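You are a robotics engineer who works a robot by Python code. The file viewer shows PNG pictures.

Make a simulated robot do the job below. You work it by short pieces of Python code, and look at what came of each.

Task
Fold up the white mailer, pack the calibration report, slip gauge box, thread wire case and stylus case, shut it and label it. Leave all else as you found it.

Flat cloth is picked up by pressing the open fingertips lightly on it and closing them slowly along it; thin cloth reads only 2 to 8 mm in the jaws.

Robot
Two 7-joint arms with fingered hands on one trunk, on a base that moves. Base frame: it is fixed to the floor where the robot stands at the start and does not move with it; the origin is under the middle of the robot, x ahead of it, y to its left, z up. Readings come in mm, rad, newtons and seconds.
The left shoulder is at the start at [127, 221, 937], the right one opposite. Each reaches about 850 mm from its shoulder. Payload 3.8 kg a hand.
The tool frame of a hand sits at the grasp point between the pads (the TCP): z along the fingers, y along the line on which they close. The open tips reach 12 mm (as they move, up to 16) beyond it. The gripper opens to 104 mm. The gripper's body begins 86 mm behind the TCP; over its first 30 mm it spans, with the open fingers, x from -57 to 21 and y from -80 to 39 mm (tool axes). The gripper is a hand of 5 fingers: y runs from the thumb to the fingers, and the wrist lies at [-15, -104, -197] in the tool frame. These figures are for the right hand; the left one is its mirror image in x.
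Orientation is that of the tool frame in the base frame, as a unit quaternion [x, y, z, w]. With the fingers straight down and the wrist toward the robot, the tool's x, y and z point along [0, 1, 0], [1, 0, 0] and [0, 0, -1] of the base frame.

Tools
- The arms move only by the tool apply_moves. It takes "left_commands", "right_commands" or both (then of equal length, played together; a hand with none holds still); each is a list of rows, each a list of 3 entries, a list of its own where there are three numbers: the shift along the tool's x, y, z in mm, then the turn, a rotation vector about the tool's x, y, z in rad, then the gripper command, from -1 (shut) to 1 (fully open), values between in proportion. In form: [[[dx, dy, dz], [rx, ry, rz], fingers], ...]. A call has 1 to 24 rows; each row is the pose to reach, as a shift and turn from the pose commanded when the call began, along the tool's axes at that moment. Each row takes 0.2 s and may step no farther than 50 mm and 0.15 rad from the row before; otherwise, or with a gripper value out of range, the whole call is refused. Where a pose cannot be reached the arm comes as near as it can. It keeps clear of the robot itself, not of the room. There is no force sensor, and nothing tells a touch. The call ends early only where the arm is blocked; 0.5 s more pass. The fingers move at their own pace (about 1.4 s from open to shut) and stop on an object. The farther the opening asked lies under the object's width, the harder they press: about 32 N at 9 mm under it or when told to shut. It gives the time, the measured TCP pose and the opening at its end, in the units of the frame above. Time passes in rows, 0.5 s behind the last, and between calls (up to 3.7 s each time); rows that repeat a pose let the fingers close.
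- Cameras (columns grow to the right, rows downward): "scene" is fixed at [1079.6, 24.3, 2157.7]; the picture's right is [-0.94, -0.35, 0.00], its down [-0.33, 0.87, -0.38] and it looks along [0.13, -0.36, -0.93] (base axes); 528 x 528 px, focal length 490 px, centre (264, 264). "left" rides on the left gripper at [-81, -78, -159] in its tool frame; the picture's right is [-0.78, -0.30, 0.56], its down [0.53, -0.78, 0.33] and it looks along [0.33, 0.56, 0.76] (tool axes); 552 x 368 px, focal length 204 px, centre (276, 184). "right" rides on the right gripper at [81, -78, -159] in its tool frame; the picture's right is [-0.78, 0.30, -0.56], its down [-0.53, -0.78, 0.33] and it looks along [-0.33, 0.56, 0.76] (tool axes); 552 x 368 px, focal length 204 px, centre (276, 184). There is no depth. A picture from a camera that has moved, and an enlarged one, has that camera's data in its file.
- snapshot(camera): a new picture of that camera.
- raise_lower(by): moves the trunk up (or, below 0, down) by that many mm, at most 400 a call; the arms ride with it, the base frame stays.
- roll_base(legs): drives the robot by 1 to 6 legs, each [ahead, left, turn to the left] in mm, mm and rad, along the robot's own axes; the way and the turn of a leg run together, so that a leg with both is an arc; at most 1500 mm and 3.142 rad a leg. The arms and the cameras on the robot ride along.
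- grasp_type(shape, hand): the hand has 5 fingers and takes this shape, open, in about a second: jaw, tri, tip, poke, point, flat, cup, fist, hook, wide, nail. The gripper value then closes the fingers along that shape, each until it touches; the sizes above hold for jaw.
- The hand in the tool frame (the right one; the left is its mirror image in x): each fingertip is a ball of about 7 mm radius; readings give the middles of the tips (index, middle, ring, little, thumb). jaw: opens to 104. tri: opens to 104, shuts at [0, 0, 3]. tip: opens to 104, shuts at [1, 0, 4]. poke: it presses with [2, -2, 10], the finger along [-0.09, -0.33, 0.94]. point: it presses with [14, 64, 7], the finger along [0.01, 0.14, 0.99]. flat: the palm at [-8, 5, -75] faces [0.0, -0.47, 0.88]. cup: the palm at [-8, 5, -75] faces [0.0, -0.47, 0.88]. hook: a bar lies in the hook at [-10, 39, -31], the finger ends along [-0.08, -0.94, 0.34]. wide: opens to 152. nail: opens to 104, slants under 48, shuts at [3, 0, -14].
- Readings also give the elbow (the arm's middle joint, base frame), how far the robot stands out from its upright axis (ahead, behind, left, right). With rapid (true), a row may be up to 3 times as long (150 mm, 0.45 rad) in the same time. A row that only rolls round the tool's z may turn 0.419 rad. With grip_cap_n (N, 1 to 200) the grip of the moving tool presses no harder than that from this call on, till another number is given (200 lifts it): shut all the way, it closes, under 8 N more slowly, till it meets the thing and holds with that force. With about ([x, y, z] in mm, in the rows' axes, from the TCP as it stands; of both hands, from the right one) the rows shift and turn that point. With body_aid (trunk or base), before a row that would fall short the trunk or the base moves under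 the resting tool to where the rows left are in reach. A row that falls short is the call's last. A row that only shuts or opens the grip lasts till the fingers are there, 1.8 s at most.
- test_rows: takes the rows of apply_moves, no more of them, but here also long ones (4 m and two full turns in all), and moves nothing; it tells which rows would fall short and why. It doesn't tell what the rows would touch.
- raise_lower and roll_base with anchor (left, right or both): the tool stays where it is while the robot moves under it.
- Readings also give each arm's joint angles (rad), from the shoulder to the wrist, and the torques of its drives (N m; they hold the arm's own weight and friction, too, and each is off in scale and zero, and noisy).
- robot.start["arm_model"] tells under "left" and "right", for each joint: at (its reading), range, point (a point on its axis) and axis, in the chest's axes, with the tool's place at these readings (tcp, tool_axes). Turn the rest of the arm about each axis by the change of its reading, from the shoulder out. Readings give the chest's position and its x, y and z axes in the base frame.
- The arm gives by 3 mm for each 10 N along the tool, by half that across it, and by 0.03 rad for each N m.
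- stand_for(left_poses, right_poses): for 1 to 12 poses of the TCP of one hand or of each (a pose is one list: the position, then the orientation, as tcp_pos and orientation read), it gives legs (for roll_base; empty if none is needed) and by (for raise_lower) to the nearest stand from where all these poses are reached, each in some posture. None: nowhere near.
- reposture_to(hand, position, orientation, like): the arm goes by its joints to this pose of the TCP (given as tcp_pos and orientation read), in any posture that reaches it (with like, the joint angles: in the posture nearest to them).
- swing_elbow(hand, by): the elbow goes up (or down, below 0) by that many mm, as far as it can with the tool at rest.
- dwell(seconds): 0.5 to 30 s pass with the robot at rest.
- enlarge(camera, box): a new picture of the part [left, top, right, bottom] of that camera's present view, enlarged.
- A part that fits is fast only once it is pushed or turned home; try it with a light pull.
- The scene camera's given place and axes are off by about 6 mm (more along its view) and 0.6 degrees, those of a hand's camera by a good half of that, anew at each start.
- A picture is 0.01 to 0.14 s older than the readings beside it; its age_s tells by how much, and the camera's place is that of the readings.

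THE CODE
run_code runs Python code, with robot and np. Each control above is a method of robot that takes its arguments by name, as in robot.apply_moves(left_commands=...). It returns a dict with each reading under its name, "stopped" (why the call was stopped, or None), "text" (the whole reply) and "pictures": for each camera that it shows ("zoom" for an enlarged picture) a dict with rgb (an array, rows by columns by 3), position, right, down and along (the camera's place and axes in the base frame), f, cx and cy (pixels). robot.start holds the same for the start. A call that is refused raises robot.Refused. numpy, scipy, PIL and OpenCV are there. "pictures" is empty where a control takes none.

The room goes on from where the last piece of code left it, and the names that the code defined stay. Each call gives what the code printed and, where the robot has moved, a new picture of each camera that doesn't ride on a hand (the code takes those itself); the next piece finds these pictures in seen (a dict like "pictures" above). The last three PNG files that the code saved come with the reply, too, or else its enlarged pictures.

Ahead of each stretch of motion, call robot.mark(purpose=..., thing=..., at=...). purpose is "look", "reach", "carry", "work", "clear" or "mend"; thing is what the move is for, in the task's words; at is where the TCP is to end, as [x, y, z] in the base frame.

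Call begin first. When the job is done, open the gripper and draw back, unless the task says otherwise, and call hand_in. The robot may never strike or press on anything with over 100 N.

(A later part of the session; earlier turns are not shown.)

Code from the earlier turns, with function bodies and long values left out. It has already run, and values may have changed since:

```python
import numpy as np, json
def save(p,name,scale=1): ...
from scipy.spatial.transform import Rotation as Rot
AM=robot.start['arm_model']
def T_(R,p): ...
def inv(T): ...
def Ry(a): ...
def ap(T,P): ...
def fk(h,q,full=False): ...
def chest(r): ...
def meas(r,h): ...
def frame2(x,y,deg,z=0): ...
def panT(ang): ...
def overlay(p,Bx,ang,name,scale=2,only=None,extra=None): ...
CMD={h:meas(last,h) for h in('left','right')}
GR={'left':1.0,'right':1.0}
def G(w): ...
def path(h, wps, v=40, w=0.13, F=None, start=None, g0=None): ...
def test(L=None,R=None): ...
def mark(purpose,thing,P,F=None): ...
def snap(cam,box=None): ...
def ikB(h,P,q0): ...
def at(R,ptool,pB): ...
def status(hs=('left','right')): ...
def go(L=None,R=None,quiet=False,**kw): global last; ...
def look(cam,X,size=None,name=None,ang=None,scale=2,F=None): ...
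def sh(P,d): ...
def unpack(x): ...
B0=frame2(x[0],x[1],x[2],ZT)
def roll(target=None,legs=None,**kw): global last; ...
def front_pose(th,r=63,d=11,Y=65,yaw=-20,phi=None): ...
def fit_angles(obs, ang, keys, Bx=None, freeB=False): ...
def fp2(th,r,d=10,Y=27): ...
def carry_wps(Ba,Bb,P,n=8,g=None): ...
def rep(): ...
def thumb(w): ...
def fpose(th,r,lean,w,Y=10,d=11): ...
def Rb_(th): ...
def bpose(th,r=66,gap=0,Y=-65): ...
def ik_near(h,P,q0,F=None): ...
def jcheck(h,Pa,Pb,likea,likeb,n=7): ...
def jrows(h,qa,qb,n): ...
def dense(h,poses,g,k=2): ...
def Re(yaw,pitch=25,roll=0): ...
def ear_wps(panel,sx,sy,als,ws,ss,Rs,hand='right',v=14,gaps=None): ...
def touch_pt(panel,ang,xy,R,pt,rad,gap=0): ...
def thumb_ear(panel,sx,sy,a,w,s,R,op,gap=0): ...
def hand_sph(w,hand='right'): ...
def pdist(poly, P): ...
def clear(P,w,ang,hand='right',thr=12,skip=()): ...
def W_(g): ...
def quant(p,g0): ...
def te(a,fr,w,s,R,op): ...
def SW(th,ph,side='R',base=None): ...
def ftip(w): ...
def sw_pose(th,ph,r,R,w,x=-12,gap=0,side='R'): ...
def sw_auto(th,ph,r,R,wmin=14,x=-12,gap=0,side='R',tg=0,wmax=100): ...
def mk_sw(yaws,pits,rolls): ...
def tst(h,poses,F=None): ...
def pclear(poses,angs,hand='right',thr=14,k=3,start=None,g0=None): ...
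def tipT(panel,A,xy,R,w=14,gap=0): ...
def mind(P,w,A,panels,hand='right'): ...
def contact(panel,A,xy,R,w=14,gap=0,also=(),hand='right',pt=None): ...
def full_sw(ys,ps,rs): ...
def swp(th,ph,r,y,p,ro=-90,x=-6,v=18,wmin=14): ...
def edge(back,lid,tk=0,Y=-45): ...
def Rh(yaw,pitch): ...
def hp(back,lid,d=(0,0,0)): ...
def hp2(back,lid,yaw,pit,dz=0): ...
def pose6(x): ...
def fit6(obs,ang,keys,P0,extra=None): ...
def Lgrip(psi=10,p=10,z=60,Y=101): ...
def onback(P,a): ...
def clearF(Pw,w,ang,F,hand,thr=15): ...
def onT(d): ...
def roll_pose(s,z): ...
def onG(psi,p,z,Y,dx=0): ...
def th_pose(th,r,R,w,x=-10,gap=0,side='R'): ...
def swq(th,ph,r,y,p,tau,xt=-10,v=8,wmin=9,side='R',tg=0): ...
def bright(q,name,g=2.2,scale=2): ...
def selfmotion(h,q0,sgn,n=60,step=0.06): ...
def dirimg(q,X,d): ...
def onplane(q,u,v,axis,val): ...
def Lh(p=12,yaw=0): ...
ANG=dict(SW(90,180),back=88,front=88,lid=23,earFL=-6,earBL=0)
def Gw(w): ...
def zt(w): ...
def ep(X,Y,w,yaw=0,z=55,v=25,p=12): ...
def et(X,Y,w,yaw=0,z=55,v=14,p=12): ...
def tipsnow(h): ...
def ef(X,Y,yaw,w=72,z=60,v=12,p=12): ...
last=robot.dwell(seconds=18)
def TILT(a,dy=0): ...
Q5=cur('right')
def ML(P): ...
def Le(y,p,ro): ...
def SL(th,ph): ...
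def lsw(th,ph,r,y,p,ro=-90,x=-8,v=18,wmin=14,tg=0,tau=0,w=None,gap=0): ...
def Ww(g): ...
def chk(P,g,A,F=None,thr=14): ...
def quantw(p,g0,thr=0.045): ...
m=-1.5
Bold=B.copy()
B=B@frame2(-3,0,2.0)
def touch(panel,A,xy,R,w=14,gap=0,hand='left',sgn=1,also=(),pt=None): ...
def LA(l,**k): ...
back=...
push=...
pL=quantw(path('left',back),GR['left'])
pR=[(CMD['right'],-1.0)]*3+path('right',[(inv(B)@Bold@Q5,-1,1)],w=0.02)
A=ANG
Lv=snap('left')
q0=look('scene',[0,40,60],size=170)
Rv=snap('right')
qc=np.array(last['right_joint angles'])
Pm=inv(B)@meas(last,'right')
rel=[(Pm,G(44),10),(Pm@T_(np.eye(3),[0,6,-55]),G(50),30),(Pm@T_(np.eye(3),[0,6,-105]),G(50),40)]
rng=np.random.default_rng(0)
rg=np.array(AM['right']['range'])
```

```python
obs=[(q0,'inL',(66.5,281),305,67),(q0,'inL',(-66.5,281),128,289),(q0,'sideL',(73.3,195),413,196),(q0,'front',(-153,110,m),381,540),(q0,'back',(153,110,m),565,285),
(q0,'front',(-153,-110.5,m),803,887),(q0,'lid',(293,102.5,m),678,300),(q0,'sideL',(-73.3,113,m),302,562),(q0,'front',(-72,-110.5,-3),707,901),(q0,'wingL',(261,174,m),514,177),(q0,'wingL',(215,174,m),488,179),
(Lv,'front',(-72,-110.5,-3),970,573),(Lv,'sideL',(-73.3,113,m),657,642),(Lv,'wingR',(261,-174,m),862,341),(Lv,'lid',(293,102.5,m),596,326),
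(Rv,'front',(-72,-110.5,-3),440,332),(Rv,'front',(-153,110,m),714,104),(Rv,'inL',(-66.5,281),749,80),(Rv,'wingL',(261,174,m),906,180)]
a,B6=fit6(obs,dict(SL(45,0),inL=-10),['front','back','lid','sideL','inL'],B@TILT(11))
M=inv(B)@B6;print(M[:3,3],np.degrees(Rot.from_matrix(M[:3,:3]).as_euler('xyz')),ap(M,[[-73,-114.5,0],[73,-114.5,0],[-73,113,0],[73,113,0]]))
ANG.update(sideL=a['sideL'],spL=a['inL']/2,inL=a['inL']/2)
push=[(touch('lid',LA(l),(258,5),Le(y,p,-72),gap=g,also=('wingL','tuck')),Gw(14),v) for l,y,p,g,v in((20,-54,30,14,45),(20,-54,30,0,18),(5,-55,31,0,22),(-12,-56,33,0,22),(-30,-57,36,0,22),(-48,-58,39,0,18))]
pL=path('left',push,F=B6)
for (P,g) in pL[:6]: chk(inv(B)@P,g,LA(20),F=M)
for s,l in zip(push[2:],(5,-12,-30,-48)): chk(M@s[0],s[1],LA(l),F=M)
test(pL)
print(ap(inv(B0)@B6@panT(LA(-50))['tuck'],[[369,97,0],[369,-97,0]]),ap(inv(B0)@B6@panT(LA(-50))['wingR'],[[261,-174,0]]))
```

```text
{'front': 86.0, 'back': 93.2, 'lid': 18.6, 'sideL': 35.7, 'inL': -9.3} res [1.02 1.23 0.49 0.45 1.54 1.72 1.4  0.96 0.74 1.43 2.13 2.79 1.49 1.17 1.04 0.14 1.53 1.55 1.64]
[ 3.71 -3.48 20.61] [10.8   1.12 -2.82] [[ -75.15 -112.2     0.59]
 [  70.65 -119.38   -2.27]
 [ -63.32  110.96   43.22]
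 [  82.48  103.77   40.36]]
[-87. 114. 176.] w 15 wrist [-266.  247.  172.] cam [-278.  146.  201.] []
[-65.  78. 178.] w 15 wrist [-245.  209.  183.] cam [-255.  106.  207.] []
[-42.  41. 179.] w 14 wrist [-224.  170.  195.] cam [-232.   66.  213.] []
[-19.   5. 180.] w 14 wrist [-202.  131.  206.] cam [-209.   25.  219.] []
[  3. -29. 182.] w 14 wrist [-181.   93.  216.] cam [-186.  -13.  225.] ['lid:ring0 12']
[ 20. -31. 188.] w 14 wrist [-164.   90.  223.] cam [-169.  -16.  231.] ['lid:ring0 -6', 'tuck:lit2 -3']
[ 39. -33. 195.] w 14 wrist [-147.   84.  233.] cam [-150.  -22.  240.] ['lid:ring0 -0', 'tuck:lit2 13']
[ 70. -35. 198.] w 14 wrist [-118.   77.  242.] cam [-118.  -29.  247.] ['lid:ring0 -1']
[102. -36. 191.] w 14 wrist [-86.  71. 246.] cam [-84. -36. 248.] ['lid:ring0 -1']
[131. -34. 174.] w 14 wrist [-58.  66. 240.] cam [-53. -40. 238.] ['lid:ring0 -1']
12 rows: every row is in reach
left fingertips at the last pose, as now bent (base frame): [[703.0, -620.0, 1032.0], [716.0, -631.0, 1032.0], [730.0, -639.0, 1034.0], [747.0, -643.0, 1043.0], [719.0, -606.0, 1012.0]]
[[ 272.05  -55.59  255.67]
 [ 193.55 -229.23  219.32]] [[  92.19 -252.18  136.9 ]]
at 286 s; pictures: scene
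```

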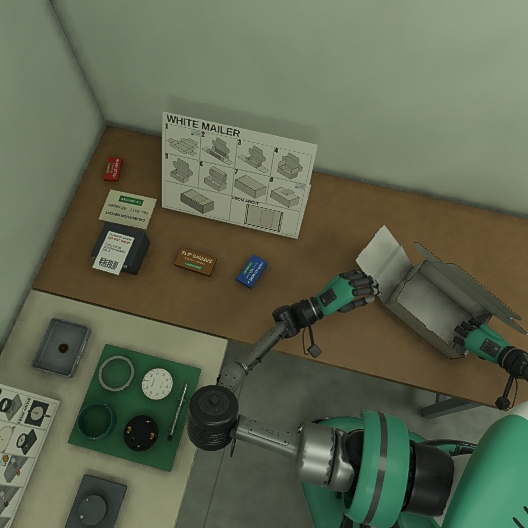

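```python
push=[(touch('lid',LA(l),(246,18),Le(y,p,-72),gap=g,also=('wingL','tuck')),Gw(14),v) for l,y,p,g,v in((19,-54,22,14,45),(19,-54,22,0,16),(5,-55,24,0,18),(-12,-56,27,0,18),(-30,-57,31,0,18),(-48,-58,35,0,15))]
pL=quantw(path('left',push,F=B6),GR['left'])
for (P,g) in pL[3:8]: chk(inv(B)@P,g,LA(19),F=M)
test(pL)
mark('work','mailer: push the lid back',push[-1][0],F=B6)
go(pL);status(['right'])
A=LA(-48)
Lv=snap('left');overlay(Lv,B6,A,'c.png')
q0=look('scene',[40,0,60],size=190);overlay(q0,B6,A,'a.png')
Rv=snap('right');overlay(Rv,B6,A,'b.png')
```

```text
[ -8.   8. 173.] w 15 wrist [-191.  136.  174.] cam [-200.   32.  193.] []
[ 14. -15. 174.] w 15 wrist [-170.  112.  178.] cam [-179.    7.  195.] ['lid:ring0 8']
[ 29. -17. 180.] w 15 wrist [-156.  108.  186.] cam [-163.    3.  202.] ['lid:ring0 -9', 'tuck:mid2 8', 'wingL:lit2 12']
[ 45. -19. 185.] w 15 wrist [-141.  103.  197.] cam [-147.   -2.  212.] ['lid:mid2 -10', 'tuck:idx2 -7', 'wingL:lit3 0']
[ 63. -20. 187.] w 15 wrist [-125.   98.  207.] cam [-129.   -7.  219.] ['lid:palm -11', 'tuck:palm -11', 'wingL:palm -8']
12 rows: every row is in reach
left fingertips at the last pose, as now bent (base frame): [[719.0, -615.0, 1028.0], [732.0, -626.0, 1027.0], [747.0, -634.0, 1029.0], [764.0, -638.0, 1037.0], [735.0, -602.0, 1006.0]]
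left tcpB [118.91 -17.28 172.6 ] lag [-3.54  2.36  3.77] rot [ 7.14 -0.94  2.9 ] w 14.7 q [1.47, 0.79, -1.68, 1.81, 2.44, 0.27, -0.96] elb [-344.16  253.62  296.1 ]
   tipsB [[128.0, -27.1, 181.0], [135.7, -11.7, 180.6], [140.8, 4.5, 181.5], [137.7, 21.9, 189.1], [111.8, -15.1, 158.9]] 
   tipsT [[-6.1, 14.1, 3.9], [11.1, 15.4, 4.0], [0.3, -15.2, 3.5]] tau [13.17, -0.22, 8.95, -1.15, -0.19, 0.3, 0.01]
right tcpB [  -7.72 -114.15   20.2 ] lag [ 0.94  3.51 10.26] rot [  6.27  -5.12 -10.02] w 8.7 q [-1.0, 2.51, 0.49, 2.22, 2.8, 0.46, -1.53] elb [ -28.26 -470.87  429.4 ]
   tipsB [[-19.2, -101.9, 13.7], [3.0, -103.4, 24.8], [15.1, -104.3, 35.0], [24.2, -103.1, 51.4], [-11.4, -119.5, 16.7]] 
   tipsT [[12.5, 12.3, 3.8], [-12.2, 9.9, 2.3], [5.1, -5.4, 0.6]] tau [4.0, 3.47, -0.95, 2.44, 0.49, -1.81, -0.1]
at 289 s; pictures: scene, c.png, a.png, b.png
```

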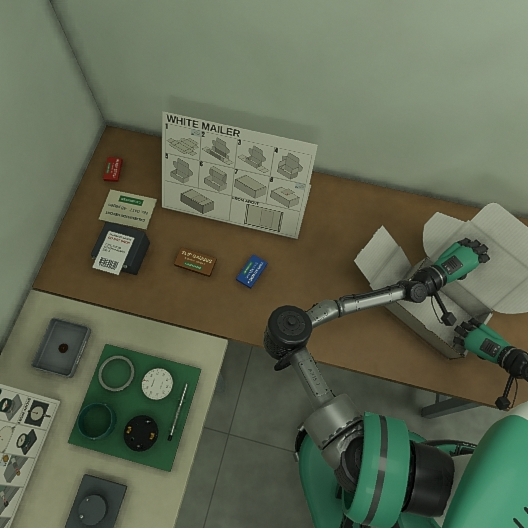

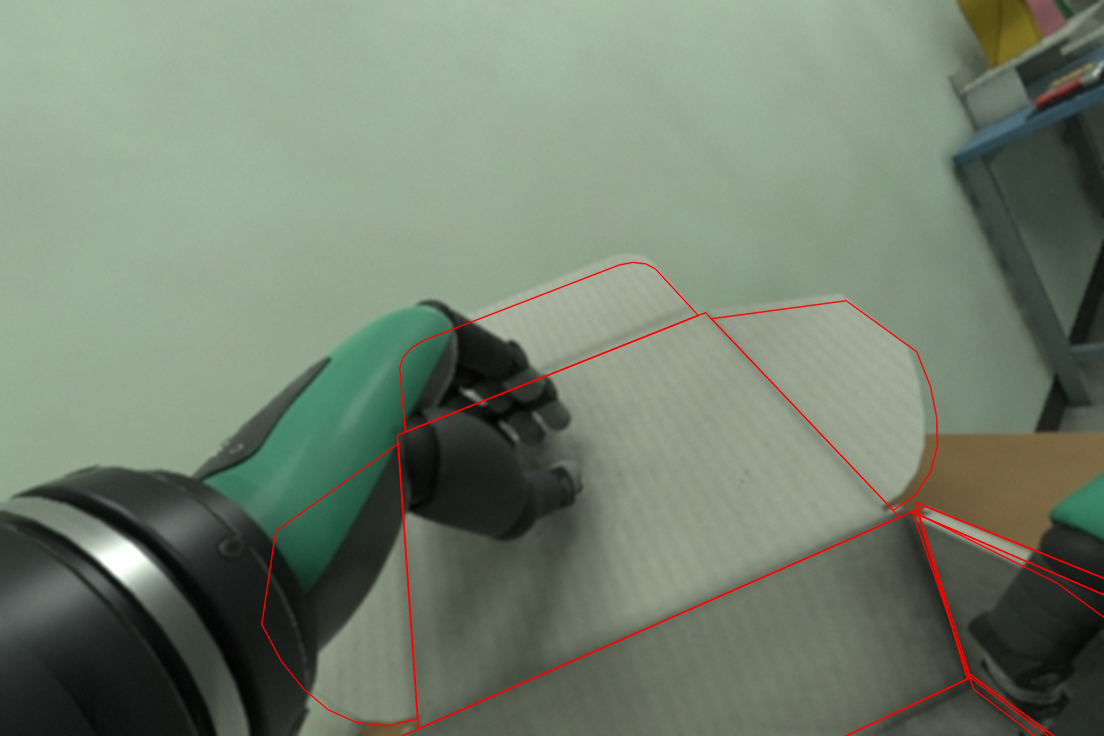

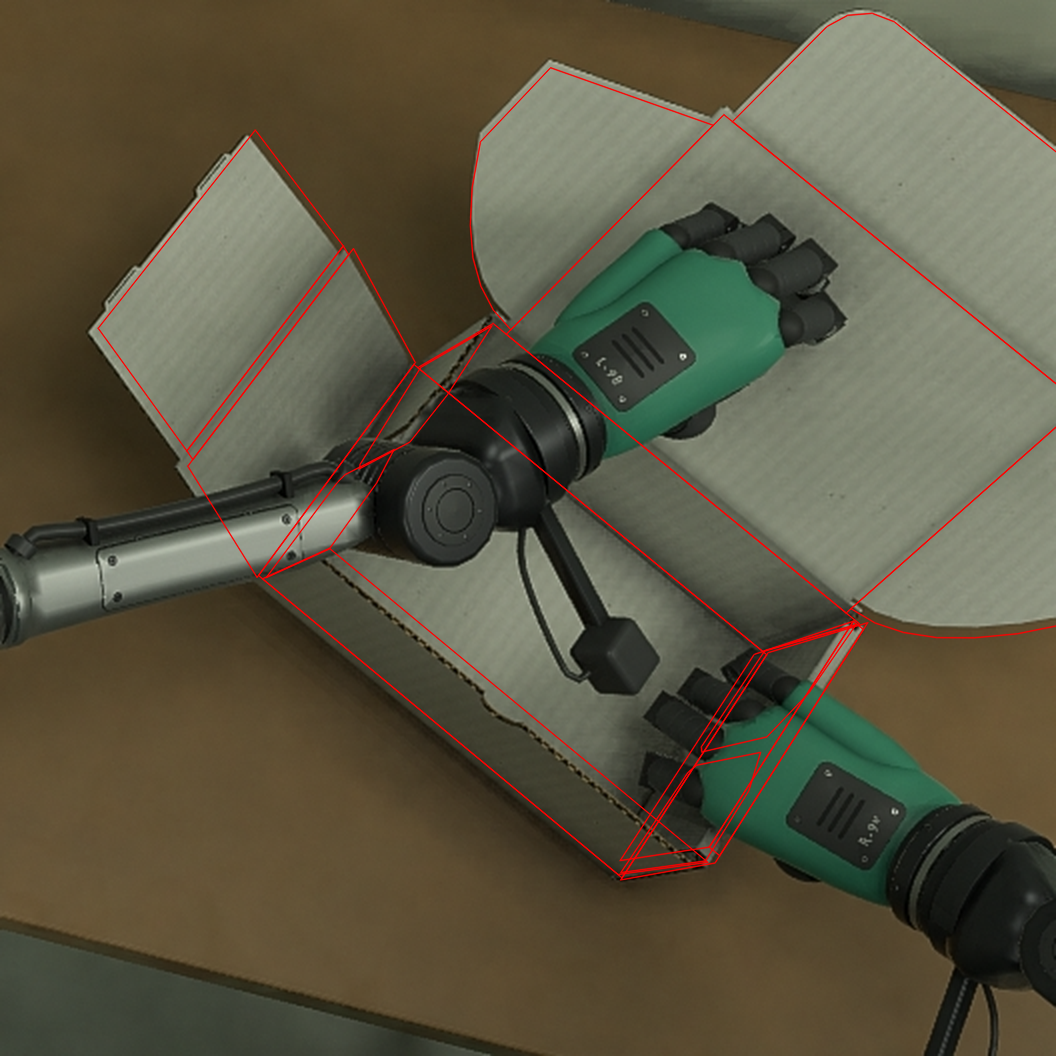

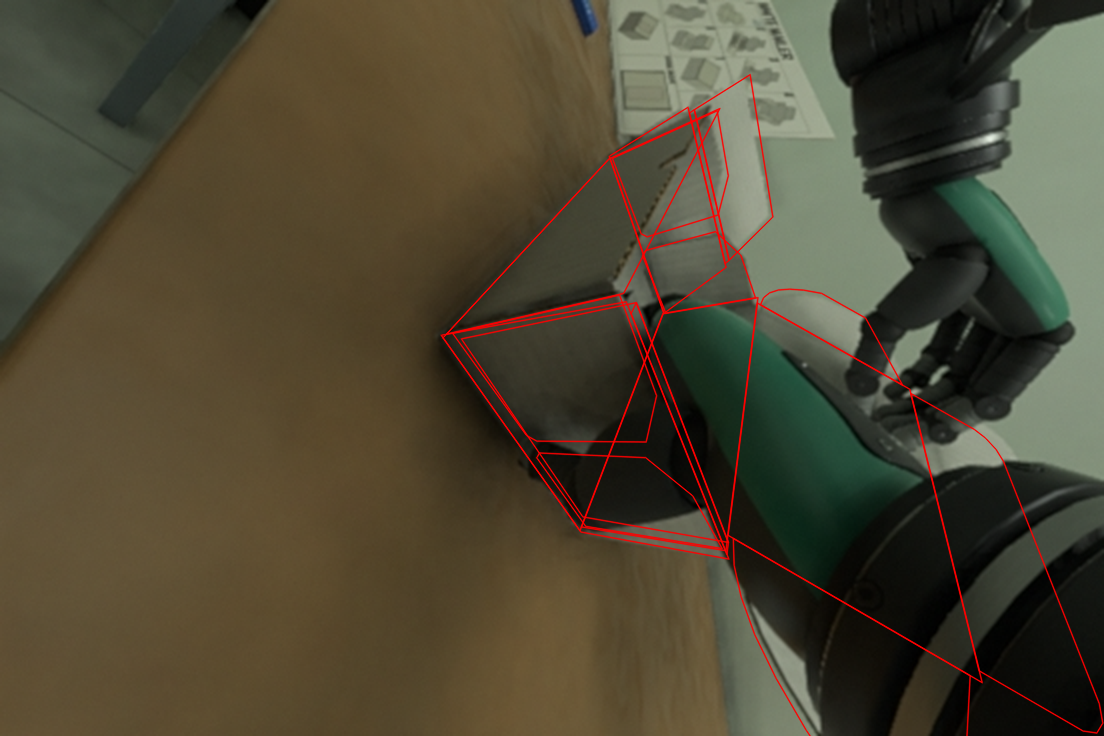

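```python
Bf=B@frame2(3.0,-1.3,-2.8)   # flat pose expected
ANG.update(lid=-17)
def sols(h,P,n=16,F=None):
    rg=np.array(AM[h]['range']);sol=[];Pb=P if F is None else inv(B)@F@P
    for k in range(n):
        q,e=ikB(h,Pb,rng.uniform(rg[:,0],rg[:,1]))
        if e<2e-3 and not any(np.abs(q-s).max()<0.35 for s in sol): sol.append(q)
    for q in sol: print('   ',q.round(2).tolist(),ap(inv(B0)@chest(last),fk(h,q,True)[1][3]).round(0))
    return sol
for yaw,pit in((45,86),(62,86),(80,86)):
    P=T_(Rh(yaw,pit),[0,-35,14]);print(yaw,pit,clear(P,46,dict(SL(90,90)),'right',16));sols('right',P,F=Bf)
for d in([0,4,-100],[0,-6,-100]):
    for tau in(0,10,20):
        P2=Pm@T_(np.eye(3),d);P2=T_(Ry(tau)@P2[:3,:3],P2[:3,3]+[tau,0,0])
        print(d,tau,P2[:3,3],tst('right',rel[:2]+[(P2,0)])[:100])
```

```text
45 86 ['base:th0 -3', 'back:lit2 4', 'lid:lit2 8', 'bench:th0 -0']
    [0.72, 0.48, -1.04, 1.98, 0.29, -1.34, 0.81] [-225. -383.  135.]
    [0.06, -0.4, -0.33, 1.98, 2.84, 1.34, 2.95] [-385. -152.   79.]
    [1.5, 0.58, -1.83, 1.98, -2.58, 1.09, -1.74] [-141. -404.  294.]
62 86 ['base:th0 -3', 'back:lit2 6', 'lid:lit2 8', 'spR:th2 12', 'inR:th2 10', 'bench:th0 -0']
    [0.76, 0.56, -1.02, 1.96, 0.54, -1.16, 0.5] [-223. -404.  149.]
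    [1.43, 0.67, -1.74, 1.96, -2.46, 0.87, -2.15] [-156. -427.  282.]
80 86 ['base:th0 -3', 'back:lit2 12', 'lid:lit2 12', 'sideR:th2 15', 'spR:th2 8', 'inR:th2 7', 'bench:th0 -0']
    [0.82, 0.6, -1.03, 1.88, 0.86, -1.03, 0.1] [-215. -415.  165.]
    [0.41, 0.2, -0.5, 1.88, -2.56, 1.37, 2.84] [-285. -316.   77.]
    [1.61, 0.67, -1.93, 1.88, -2.12, 0.56, -2.58] [-150. -427.  322.]
[0, 4, -100] 0 [ -47.57 -130.78  110.39] every row is in reach
[0, 4, -100] 10 [ -37.57 -130.78  110.39] every row is in reach
[0, 4, -100] 20 [ -27.57 -130.78  110.39] every row is in reach
[0, -6, -100] 0 [ -46.3  -140.56  108.7 ] every row is in reach
[0, -6, -100] 10 [ -36.3  -140.56  108.7 ] every row is in reach
[0, -6, -100] 20 [ -26.3  -140.56  108.7 ] every row is in reach
at 289 s; pictures: scene
```

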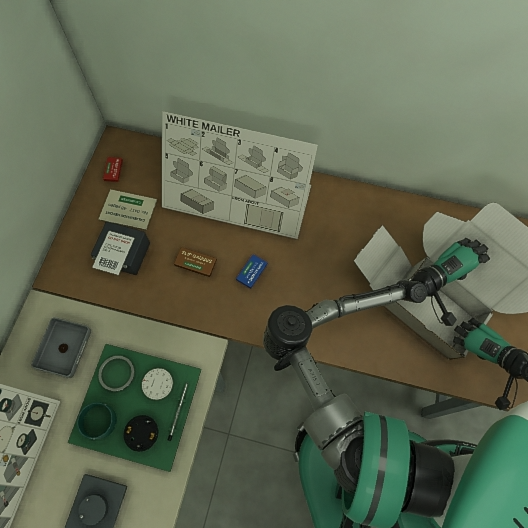

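```python
def jsim(h,qa,qb,A,F,n=10,w=40):
    C_=chest(last)
    for t in np.linspace(0,1,n+1):
        q=qa+(qb-qa)*t;T,Pt,_=fk(h,q,True);Pw=C_@T
        print(round(t,1),(inv(F)@Pw)[:3,3].round(0),'z',(inv(F)@Pw)[:3,2].round(2),'wrist',ap(inv(F)@C_,Pt[5]).round(0),'elb',ap(inv(F)@C_,Pt[3]).round(0),clearF(Pw,w,A,F,h,40))
Ps=T_(Ry(8)@Pm[:3,:3],[-50,-175,165])
qs,e=ik_near('right',Ps,qc);print(qs.round(2),e,tst('right',rel[:2]+[(T_(Ry(5)@Pm[:3,:3],[-40,-138,112]),0),(Ps,0)])[:120])
Pe=inv(B)@Bf@T_(Rh(62,80),[-25,-75,150])
S_=sols('right',Pe)
for q in S_:
    if q[1]>0.2: print(q.round(2));jsim('right',qs,q,ANG,Bf)
```

```text
[-0.17  2.37  0.16  2.51  2.86  0.03 -1.28] 0.04893852551037002 right hand would fall short: row 4 (row 4: joint 4 at its end (1 is at the shoulder); short by 22.0 mm and 0.017 rad; th
    [1.05, 0.8, -1.04, 2.32, 0.77, -1.26, 0.72] [-204. -462.  229.]
    [1.59, 0.9, -1.56, 2.32, -2.29, 1.02, -2.17] [-190. -480.  329.]
    [-0.81, 2.44, 0.85, 2.32, 0.84, -0.64, 1.42] [-197. -441.  478.]
[ 1.05  0.8  -1.04  2.32  0.77 -1.26  0.72]
0.0 [ -32. -175.  169.] z [ 0.27  0.22 -0.94] wrist [ -58. -319.  338.] elb [-123. -569.  542.] []
0.1 [ -23. -191.  184.] z [ 0.21  0.27 -0.94] wrist [ -42. -345.  346.] elb [-135. -612.  514.] []
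0.2 [ -19. -206.  189.] z [ 0.14  0.3  -0.95] wrist [ -30. -365.  346.] elb [-144. -645.  478.] []
0.3 [ -19. -217.  185.] z [ 0.07  0.31 -0.95] wrist [ -22. -377.  341.] elb [-146. -667.  435.] []
0.4 [ -21. -220.  174.] z [ 0.01  0.3  -0.95] wrist [ -16. -379.  331.] elb [-143. -677.  390.] []
0.5 [ -22. -214.  160.] z [-0.05  0.27 -0.96] wrist [ -13. -370.  321.] elb [-133. -676.  345.] []
0.6 [ -24. -200.  147.] z [-0.08  0.24 -0.97] wrist [ -13. -349.  313.] elb [-117. -662.  305.] []
0.7 [ -24. -177.  136.] z [-0.09  0.2  -0.98] wrist [ -18. -320.  309.] elb [ -96. -637.  271.] []
0.8 [ -24. -148.  132.] z [-0.06  0.17 -0.98] wrist [ -29. -283.  310.] elb [ -74. -603.  246.] ['sideR:mid0 38', 'spR:mid0 37']
0.9 [ -23. -113.  136.] z [-0.01  0.15 -0.99] wrist [ -48. -243.  316.] elb [ -51. -562.  232.] ['sideR:th0 40', 'spR:th0 39']
1.0 [-25. -75. 150.] z [ 0.08  0.15 -0.98] wrist [ -76. -203.  326.] elb [ -30. -514.  229.] []
[ 1.59  0.9  -1.56  2.32 -2.29  1.02 -2.17]
0.0 [ -32. -175.  169.] z [ 0.27  0.22 -0.94] wrist [ -58. -319.  338.] elb [-123. -569.  542.] []
0.1 [  41. -185.  224.] z [ 0.66  0.37 -0.65] wrist [ -39. -352.  350.] elb [-144. -615.  518.] []
0.2 [  76. -190.  287.] z [ 0.83  0.52 -0.23] wrist [ -28. -378.  351.] elb [-158. -650.  483.] []
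0.3 [  71. -188.  342.] z [0.74 0.64 0.21] wrist [ -20. -392.  346.] elb [-162. -673.  441.] []
0.4 [  31. -177.  374.] z [0.42 0.73 0.54] wrist [ -14. -393.  336.] elb [-157. -683.  397.] []
0.5 [ -30. -162.  374.] z [-0.04  0.76  0.65] wrist [ -11. -379.  326.] elb [-141. -680.  357.] []
0.6 [ -93. -146.  338.] z [-0.5   0.71  0.5 ] wrist [ -12. -353.  319.] elb [-117. -665.  325.] []
0.7 [-136. -132.  275.] z [-0.81  0.57  0.1 ] wrist [ -18. -318.  317.] elb [ -88. -639.  305.] []
0.8 [-138. -120.  202.] z [-0.83  0.39 -0.41] wrist [ -31. -278.  319.] elb [ -58. -606.  299.] []
0.9 [ -95. -103.  151.] z [-0.49  0.23 -0.84] wrist [ -51. -239.  323.] elb [ -31. -567.  307.] ['spR:ring0 38', 'inR:ring0 39']
1.0 [-25. -75. 150.] z [ 0.08  0.15 -0.98] wrist [ -76. -203.  326.] elb [  -9. -526.  329.] []
[-0.81  2.44  0.85  2.32  0.84 -0.64  1.42]
0.0 [ -32. -175.  169.] z [ 0.27  0.22 -0.94] wrist [ -58. -319.  338.] elb [-123. -569.  542.] []
0.1 [ -52. -168.  162.] z [ 0.18  0.2  -0.96] wrist [ -57. -307.  337.] elb [-113. -561.  539.] []
0.2 [ -67. -165.  153.] z [ 0.1   0.15 -0.98] wrist [ -58. -295.  335.] elb [-102. -553.  536.] []
0.3 [ -77. -165.  145.] z [ 0.05  0.09 -0.99] wrist [ -58. -283.  333.] elb [ -92. -544.  531.] []
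0.4 [ -82. -164.  137.] z [ 0.01  0.03 -1.  ] wrist [ -60. -271.  331.] elb [ -83. -536.  526.] []
0.5 [ -80. -161.  130.] z [-0.   -0.03 -1.  ] wrist [ -62. -259.  330.] elb [ -73. -528.  520.] ['front:mid0 39', 'earFR:mid0 39', 'sideR:mid0 36', 'spR:mid0 35']
0.6 [ -74. -154.  125.] z [ 0.   -0.06 -1.  ] wrist [ -64. -248.  328.] elb [ -64. -521.  513.] ['front:idx0 31', 'earFR:idx0 32', 'sideR:mid0 29', 'spR:mid0 28', 'inR:mid0 33']
0.7 [ -64. -142.  124.] z [ 0.01 -0.06 -1.  ] wrist [ -67. -236.  327.] elb [ -55. -513.  505.] ['front:idx0 27', 'earFR:idx0 28', 'sideR:idx0 25', 'spR:idx0 23', 'inR:idx0 26']
0.8 [ -52. -125.  127.] z [ 0.03 -0.03 -1.  ] wrist [ -70. -225.  327.] elb [ -47. -506.  497.] ['front:idx0 37', 'earFR:mid0 34', 'sideR:mid0 31', 'spR:mid0 28', 'inR:mid0 29']
0.9 [ -38. -102.  135.] z [ 0.06  0.04 -1.  ] wrist [ -73. -214.  326.] elb [ -39. -499.  487.] ['sideR:th0 37', 'spR:th0 36']
1.0 [-25. -75. 150.] z [ 0.08  0.15 -0.98] wrist [ -76. -203.  326.] elb [ -32. -492.  478.] []
at 289 s; pictures: scene
```

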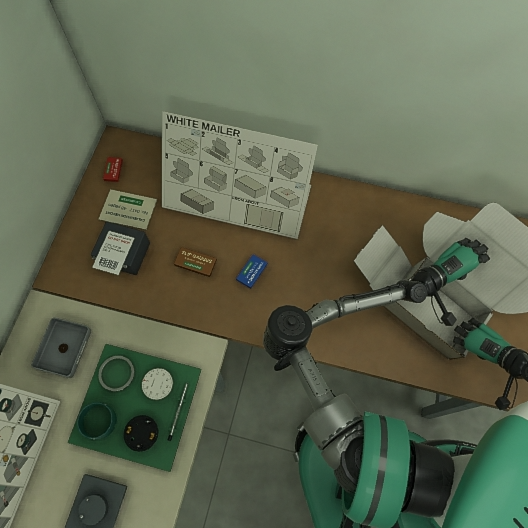

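```python
Mf=inv(B)@Bf
ret=[(M@push[3][0],Gw(14),30),(M@push[1][0]@T_(np.eye(3),[0,0,-5]),Gw(14),40),(T_(Le(-48,24,-72),[-112,150,190]),Gw(14),48),(T_(Le(-40,22,-66),[-132,228,100]),Gw(14),45),(Mf@T_(Le(-30,22,-68),[-26,212,82]),Gw(14),35)]
pL=path('left',ret)
for P,g in pL[5:]: chk(inv(B)@P,g,ANG,F=M,thr=22)
test(pL)
```

```text
[-62.  87. 186.] w 14 wrist [-241.  219.  179.] cam [-253.  117.  206.] []
[-91. 124. 188.] w 14 wrist [-269.  258.  177.] cam [-282.  157.  208.] []
[-114.  158.  181.] w 14 wrist [-290.  295.  166.] cam [-304.  196.  201.] []
[-121.  187.  148.] w 14 wrist [-292.  329.  131.] cam [-310.  232.  170.] []
[-129.  215.  115.] w 14 wrist [-295.  363.   96.] cam [-315.  268.  138.] []
[-114.  225.   97.] w 14 wrist [-272.  382.   77.] cam [-296.  288.  121.] ['bench:wrist 39']
[-80. 221.  92.] w 14 wrist [-227.  388.   72.] cam [-258.  295.  115.] ['bench:wrist 34']
[-46. 216.  87.] w 14 wrist [-182.  393.   66.] cam [-220.  302.  109.] ['inL:idx2 13', 'bench:wrist 28']
[-13. 212.  82.] w 14 wrist [-136.  397.   61.] cam [-180.  309.  103.] ['inL:idx2 14', 'bench:wrist 23']
14 rows: every row is in reach
left fingertips at the last pose, as now bent (base frame): [[980.0, -540.0, 946.0], [986.0, -556.0, 941.0], [994.0, -570.0, 937.0], [1010.0, -580.0, 938.0], [991.0, -533.0, 919.0]]
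at 289 s; pictures: scene
```

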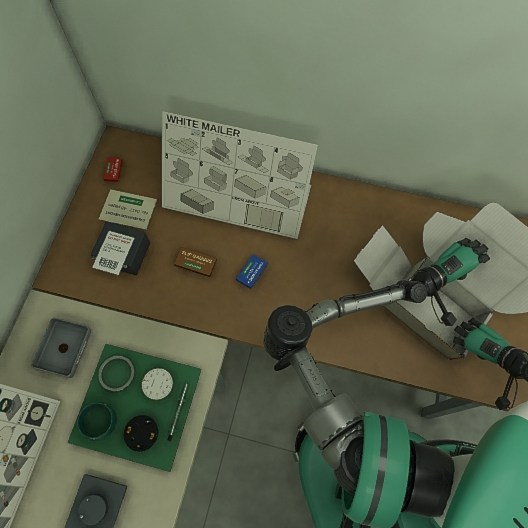

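```python
mark('reach','mailer: left side wall',ret[-1][0])
go(pL)
A=LA(-17)
Lv=snap('left');overlay(Lv,B6,A,'c.png')
q0=look('scene',[30,30,60],size=190);overlay(q0,B6,A,'a.png')
Rv=snap('right');overlay(Rv,B6,A,'b.png')
```

```text
left tcpB [-13.94 211.33  83.5 ] lag [-1.33 -0.39  1.5 ] rot [-2.38 -2.85  0.83] w 14.8 q [1.11, 0.84, -1.54, 0.81, 0.33, 1.46, 1.35] elb [-379.97  250.91  229.5 ]
   tipsB [[-10.0, 202.9, 96.3], [3.8, 212.0, 91.4], [14.3, 224.3, 86.7], [20.8, 242.0, 87.2], [-19.7, 210.7, 69.0]] 
   tipsT [[-6.1, 14.1, 3.9], [11.1, 15.4, 4.0], [0.3, -15.2, 3.5]] tau [13.5, 4.52, 6.03, -1.08, 0.99, 0.23, -0.05]
at 292 s; pictures: scene, c.png, a.png, b.png
```

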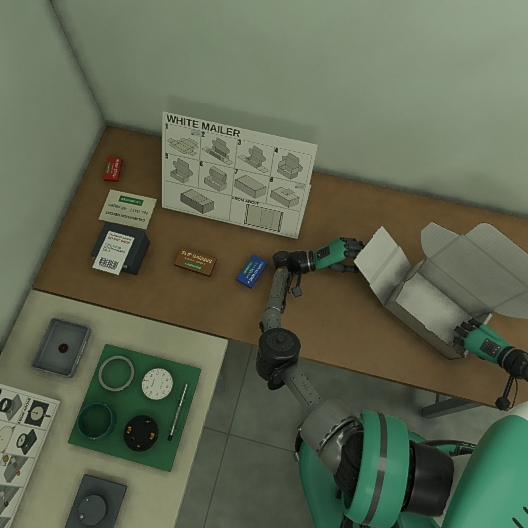

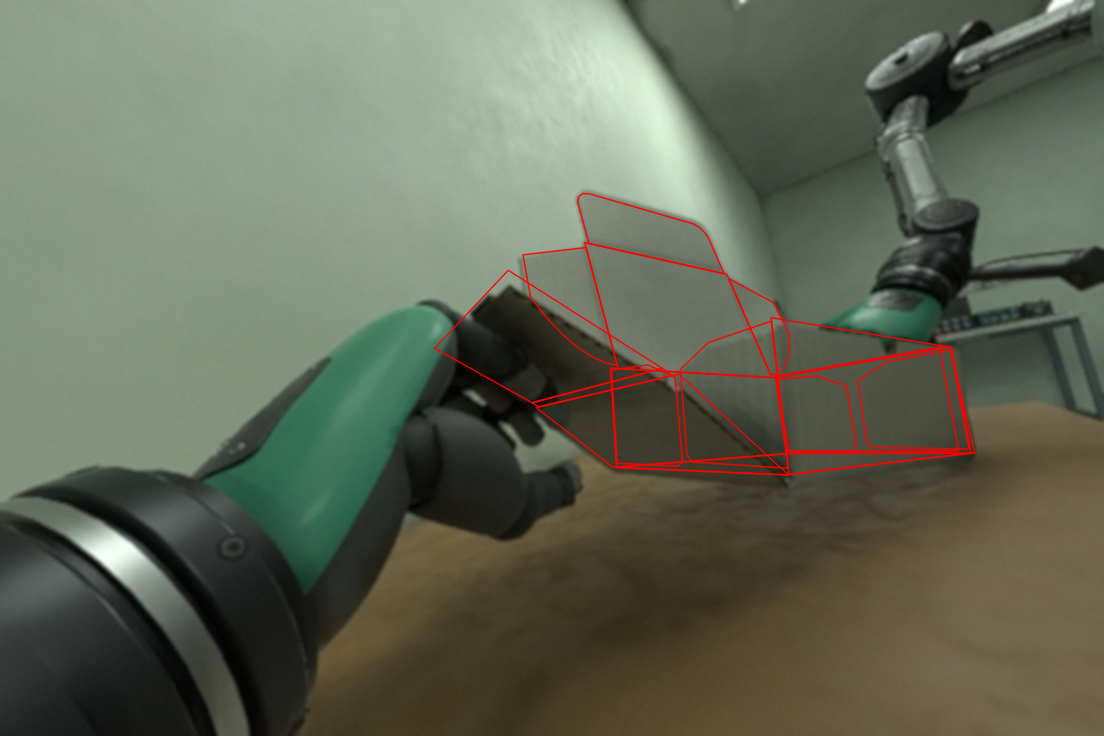

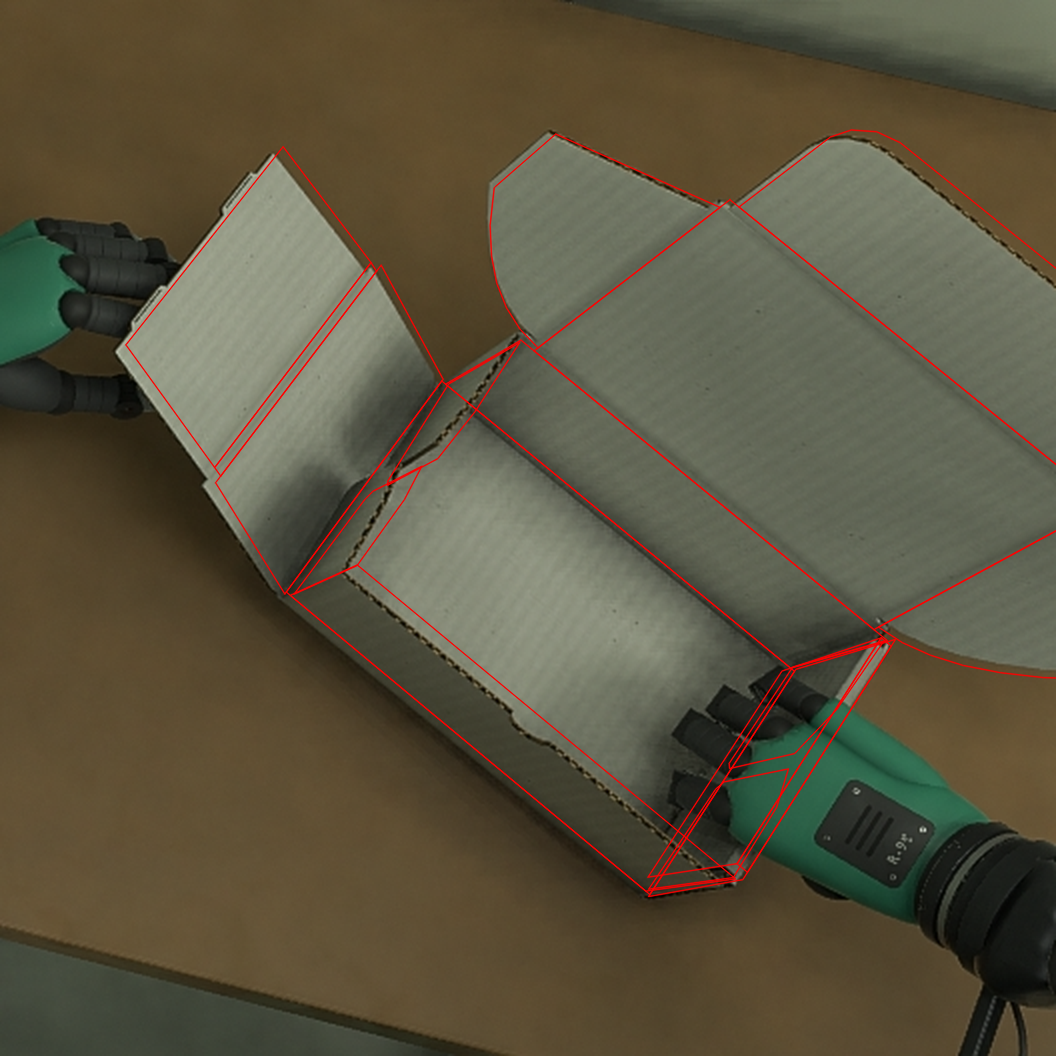

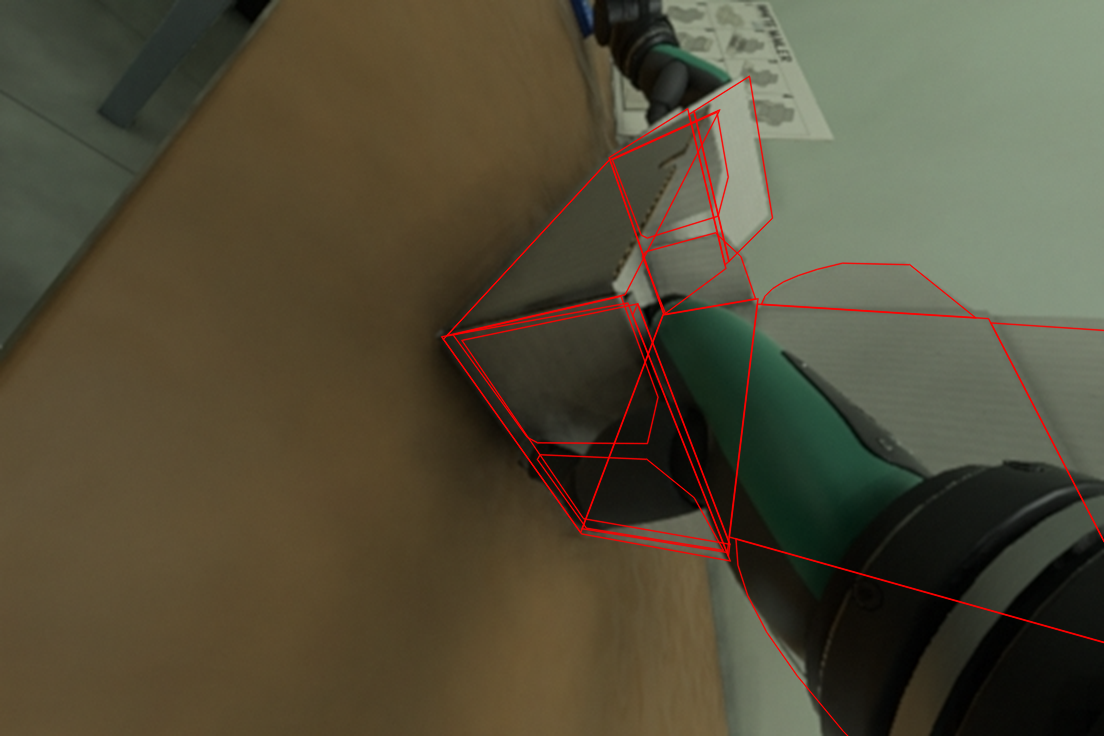

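```python
Pm=inv(B)@meas(last,'right')
r0=Pm.copy();r0[2,3]+=2
rel=[(r0,G(20),6),(r0,G(48),10),(T_(Ry(6)@Pm[:3,:3],[-20,-116,70]),G(52),25),(T_(Ry(14)@Pm[:3,:3],[-24,-132,122]),G(52),35)]
pR=quant(path('right',rel),GR['right']);test(None,pR)
for P,g in pR: print((inv(B)@P)[:3,3],round(W_(g)),clearF(P,W_(g),ANG,Bf@TILT(7),'right',8))
```

```text
8 rows: every row is in reach
right fingertips at the last pose, as now bent (base frame): [[677.0, -430.0, 970.0], [669.0, -452.0, 975.0], [664.0, -466.0, 981.0], [662.0, -479.0, 995.0], [657.0, -433.0, 970.0]]
[  -8.28 -116.27   15.29] 9 ['base:idx0 -1', 'earBR:mid0 2', 'earFR:palm -2', 'sideR:palm -3', 'spR:palm -8', 'inR:idx0 -7', 'bench:th0 2']
[  -7.89 -114.89   20.65] 18 ['base:idx0 5', 'earBR:th0 7', 'earFR:palm 4', 'sideR:palm 2', 'spR:palm -2', 'inR:palm -1', 'bench:th0 6']
[  -7.81 -114.59   21.8 ] 31 ['base:idx0 6', 'earFR:palm 5', 'sideR:palm 3', 'spR:palm -1', 'inR:idx3 -0', 'bench:th0 6']
[  -7.81 -114.59   21.8 ] 46 ['base:idx0 6', 'earFR:palm 5', 'sideR:palm 3', 'spR:palm -1', 'inR:idx3 -0', 'bench:th0 5']
[ -12.57 -115.14   40.63] 50 ['bench:th0 23']
[ -18.23 -115.79   63.  ] 50 []
[ -21.63 -122.52   91.18] 50 []
[ -24. -132.  122.] 50 []
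at 292 s; pictures: scene
```

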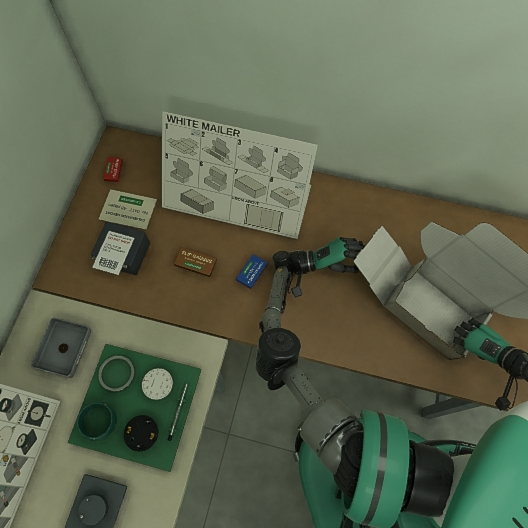

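```python
pR=path('right',[(r0,-1,6)])+[(B@r0,G(50))]+path('right',[(rel[2][0],G(50),25),(rel[3][0],G(50),35)],start=B@r0,g0=G(50))
mark('clear','mailer: right side wall',rel[3][0])
go(None,pR)
A=LA(-17);F7=Bf@TILT(7)
Lv=snap('left');overlay(Lv,F7,A,'c.png')
q0=look('scene',[0,20,40],size=170);save(q0,'a.png',2)
Rv=snap('right');bright(Rv,'b.png',1.7)
```

```text
right tcpB [ -25.21 -131.23  122.5 ] lag [-1.21  0.77  0.5 ] rot [ 3.23  0.34 -1.83] w 50.0 q [-0.57, 2.41, 0.4, 2.32, 2.88, 0.04, -1.27] elb [ -81.   -521.87  508.9 ]
   tipsB [[-33.8, -99.6, 123.3], [-16.2, -98.7, 127.8], [-1.0, -97.6, 133.7], [11.3, -97.6, 148.8], [-22.0, -162.1, 113.2]] 
   tipsT [[6.9, 31.8, 4.4], [-11.3, 32.1, 3.3], [-0.1, -32.3, 3.0]] tau [8.93, 2.83, 6.09, -2.11, 0.1, 0.5, 0.03]
at 295 s; pictures: scene, c.png, a.png, b.png
```

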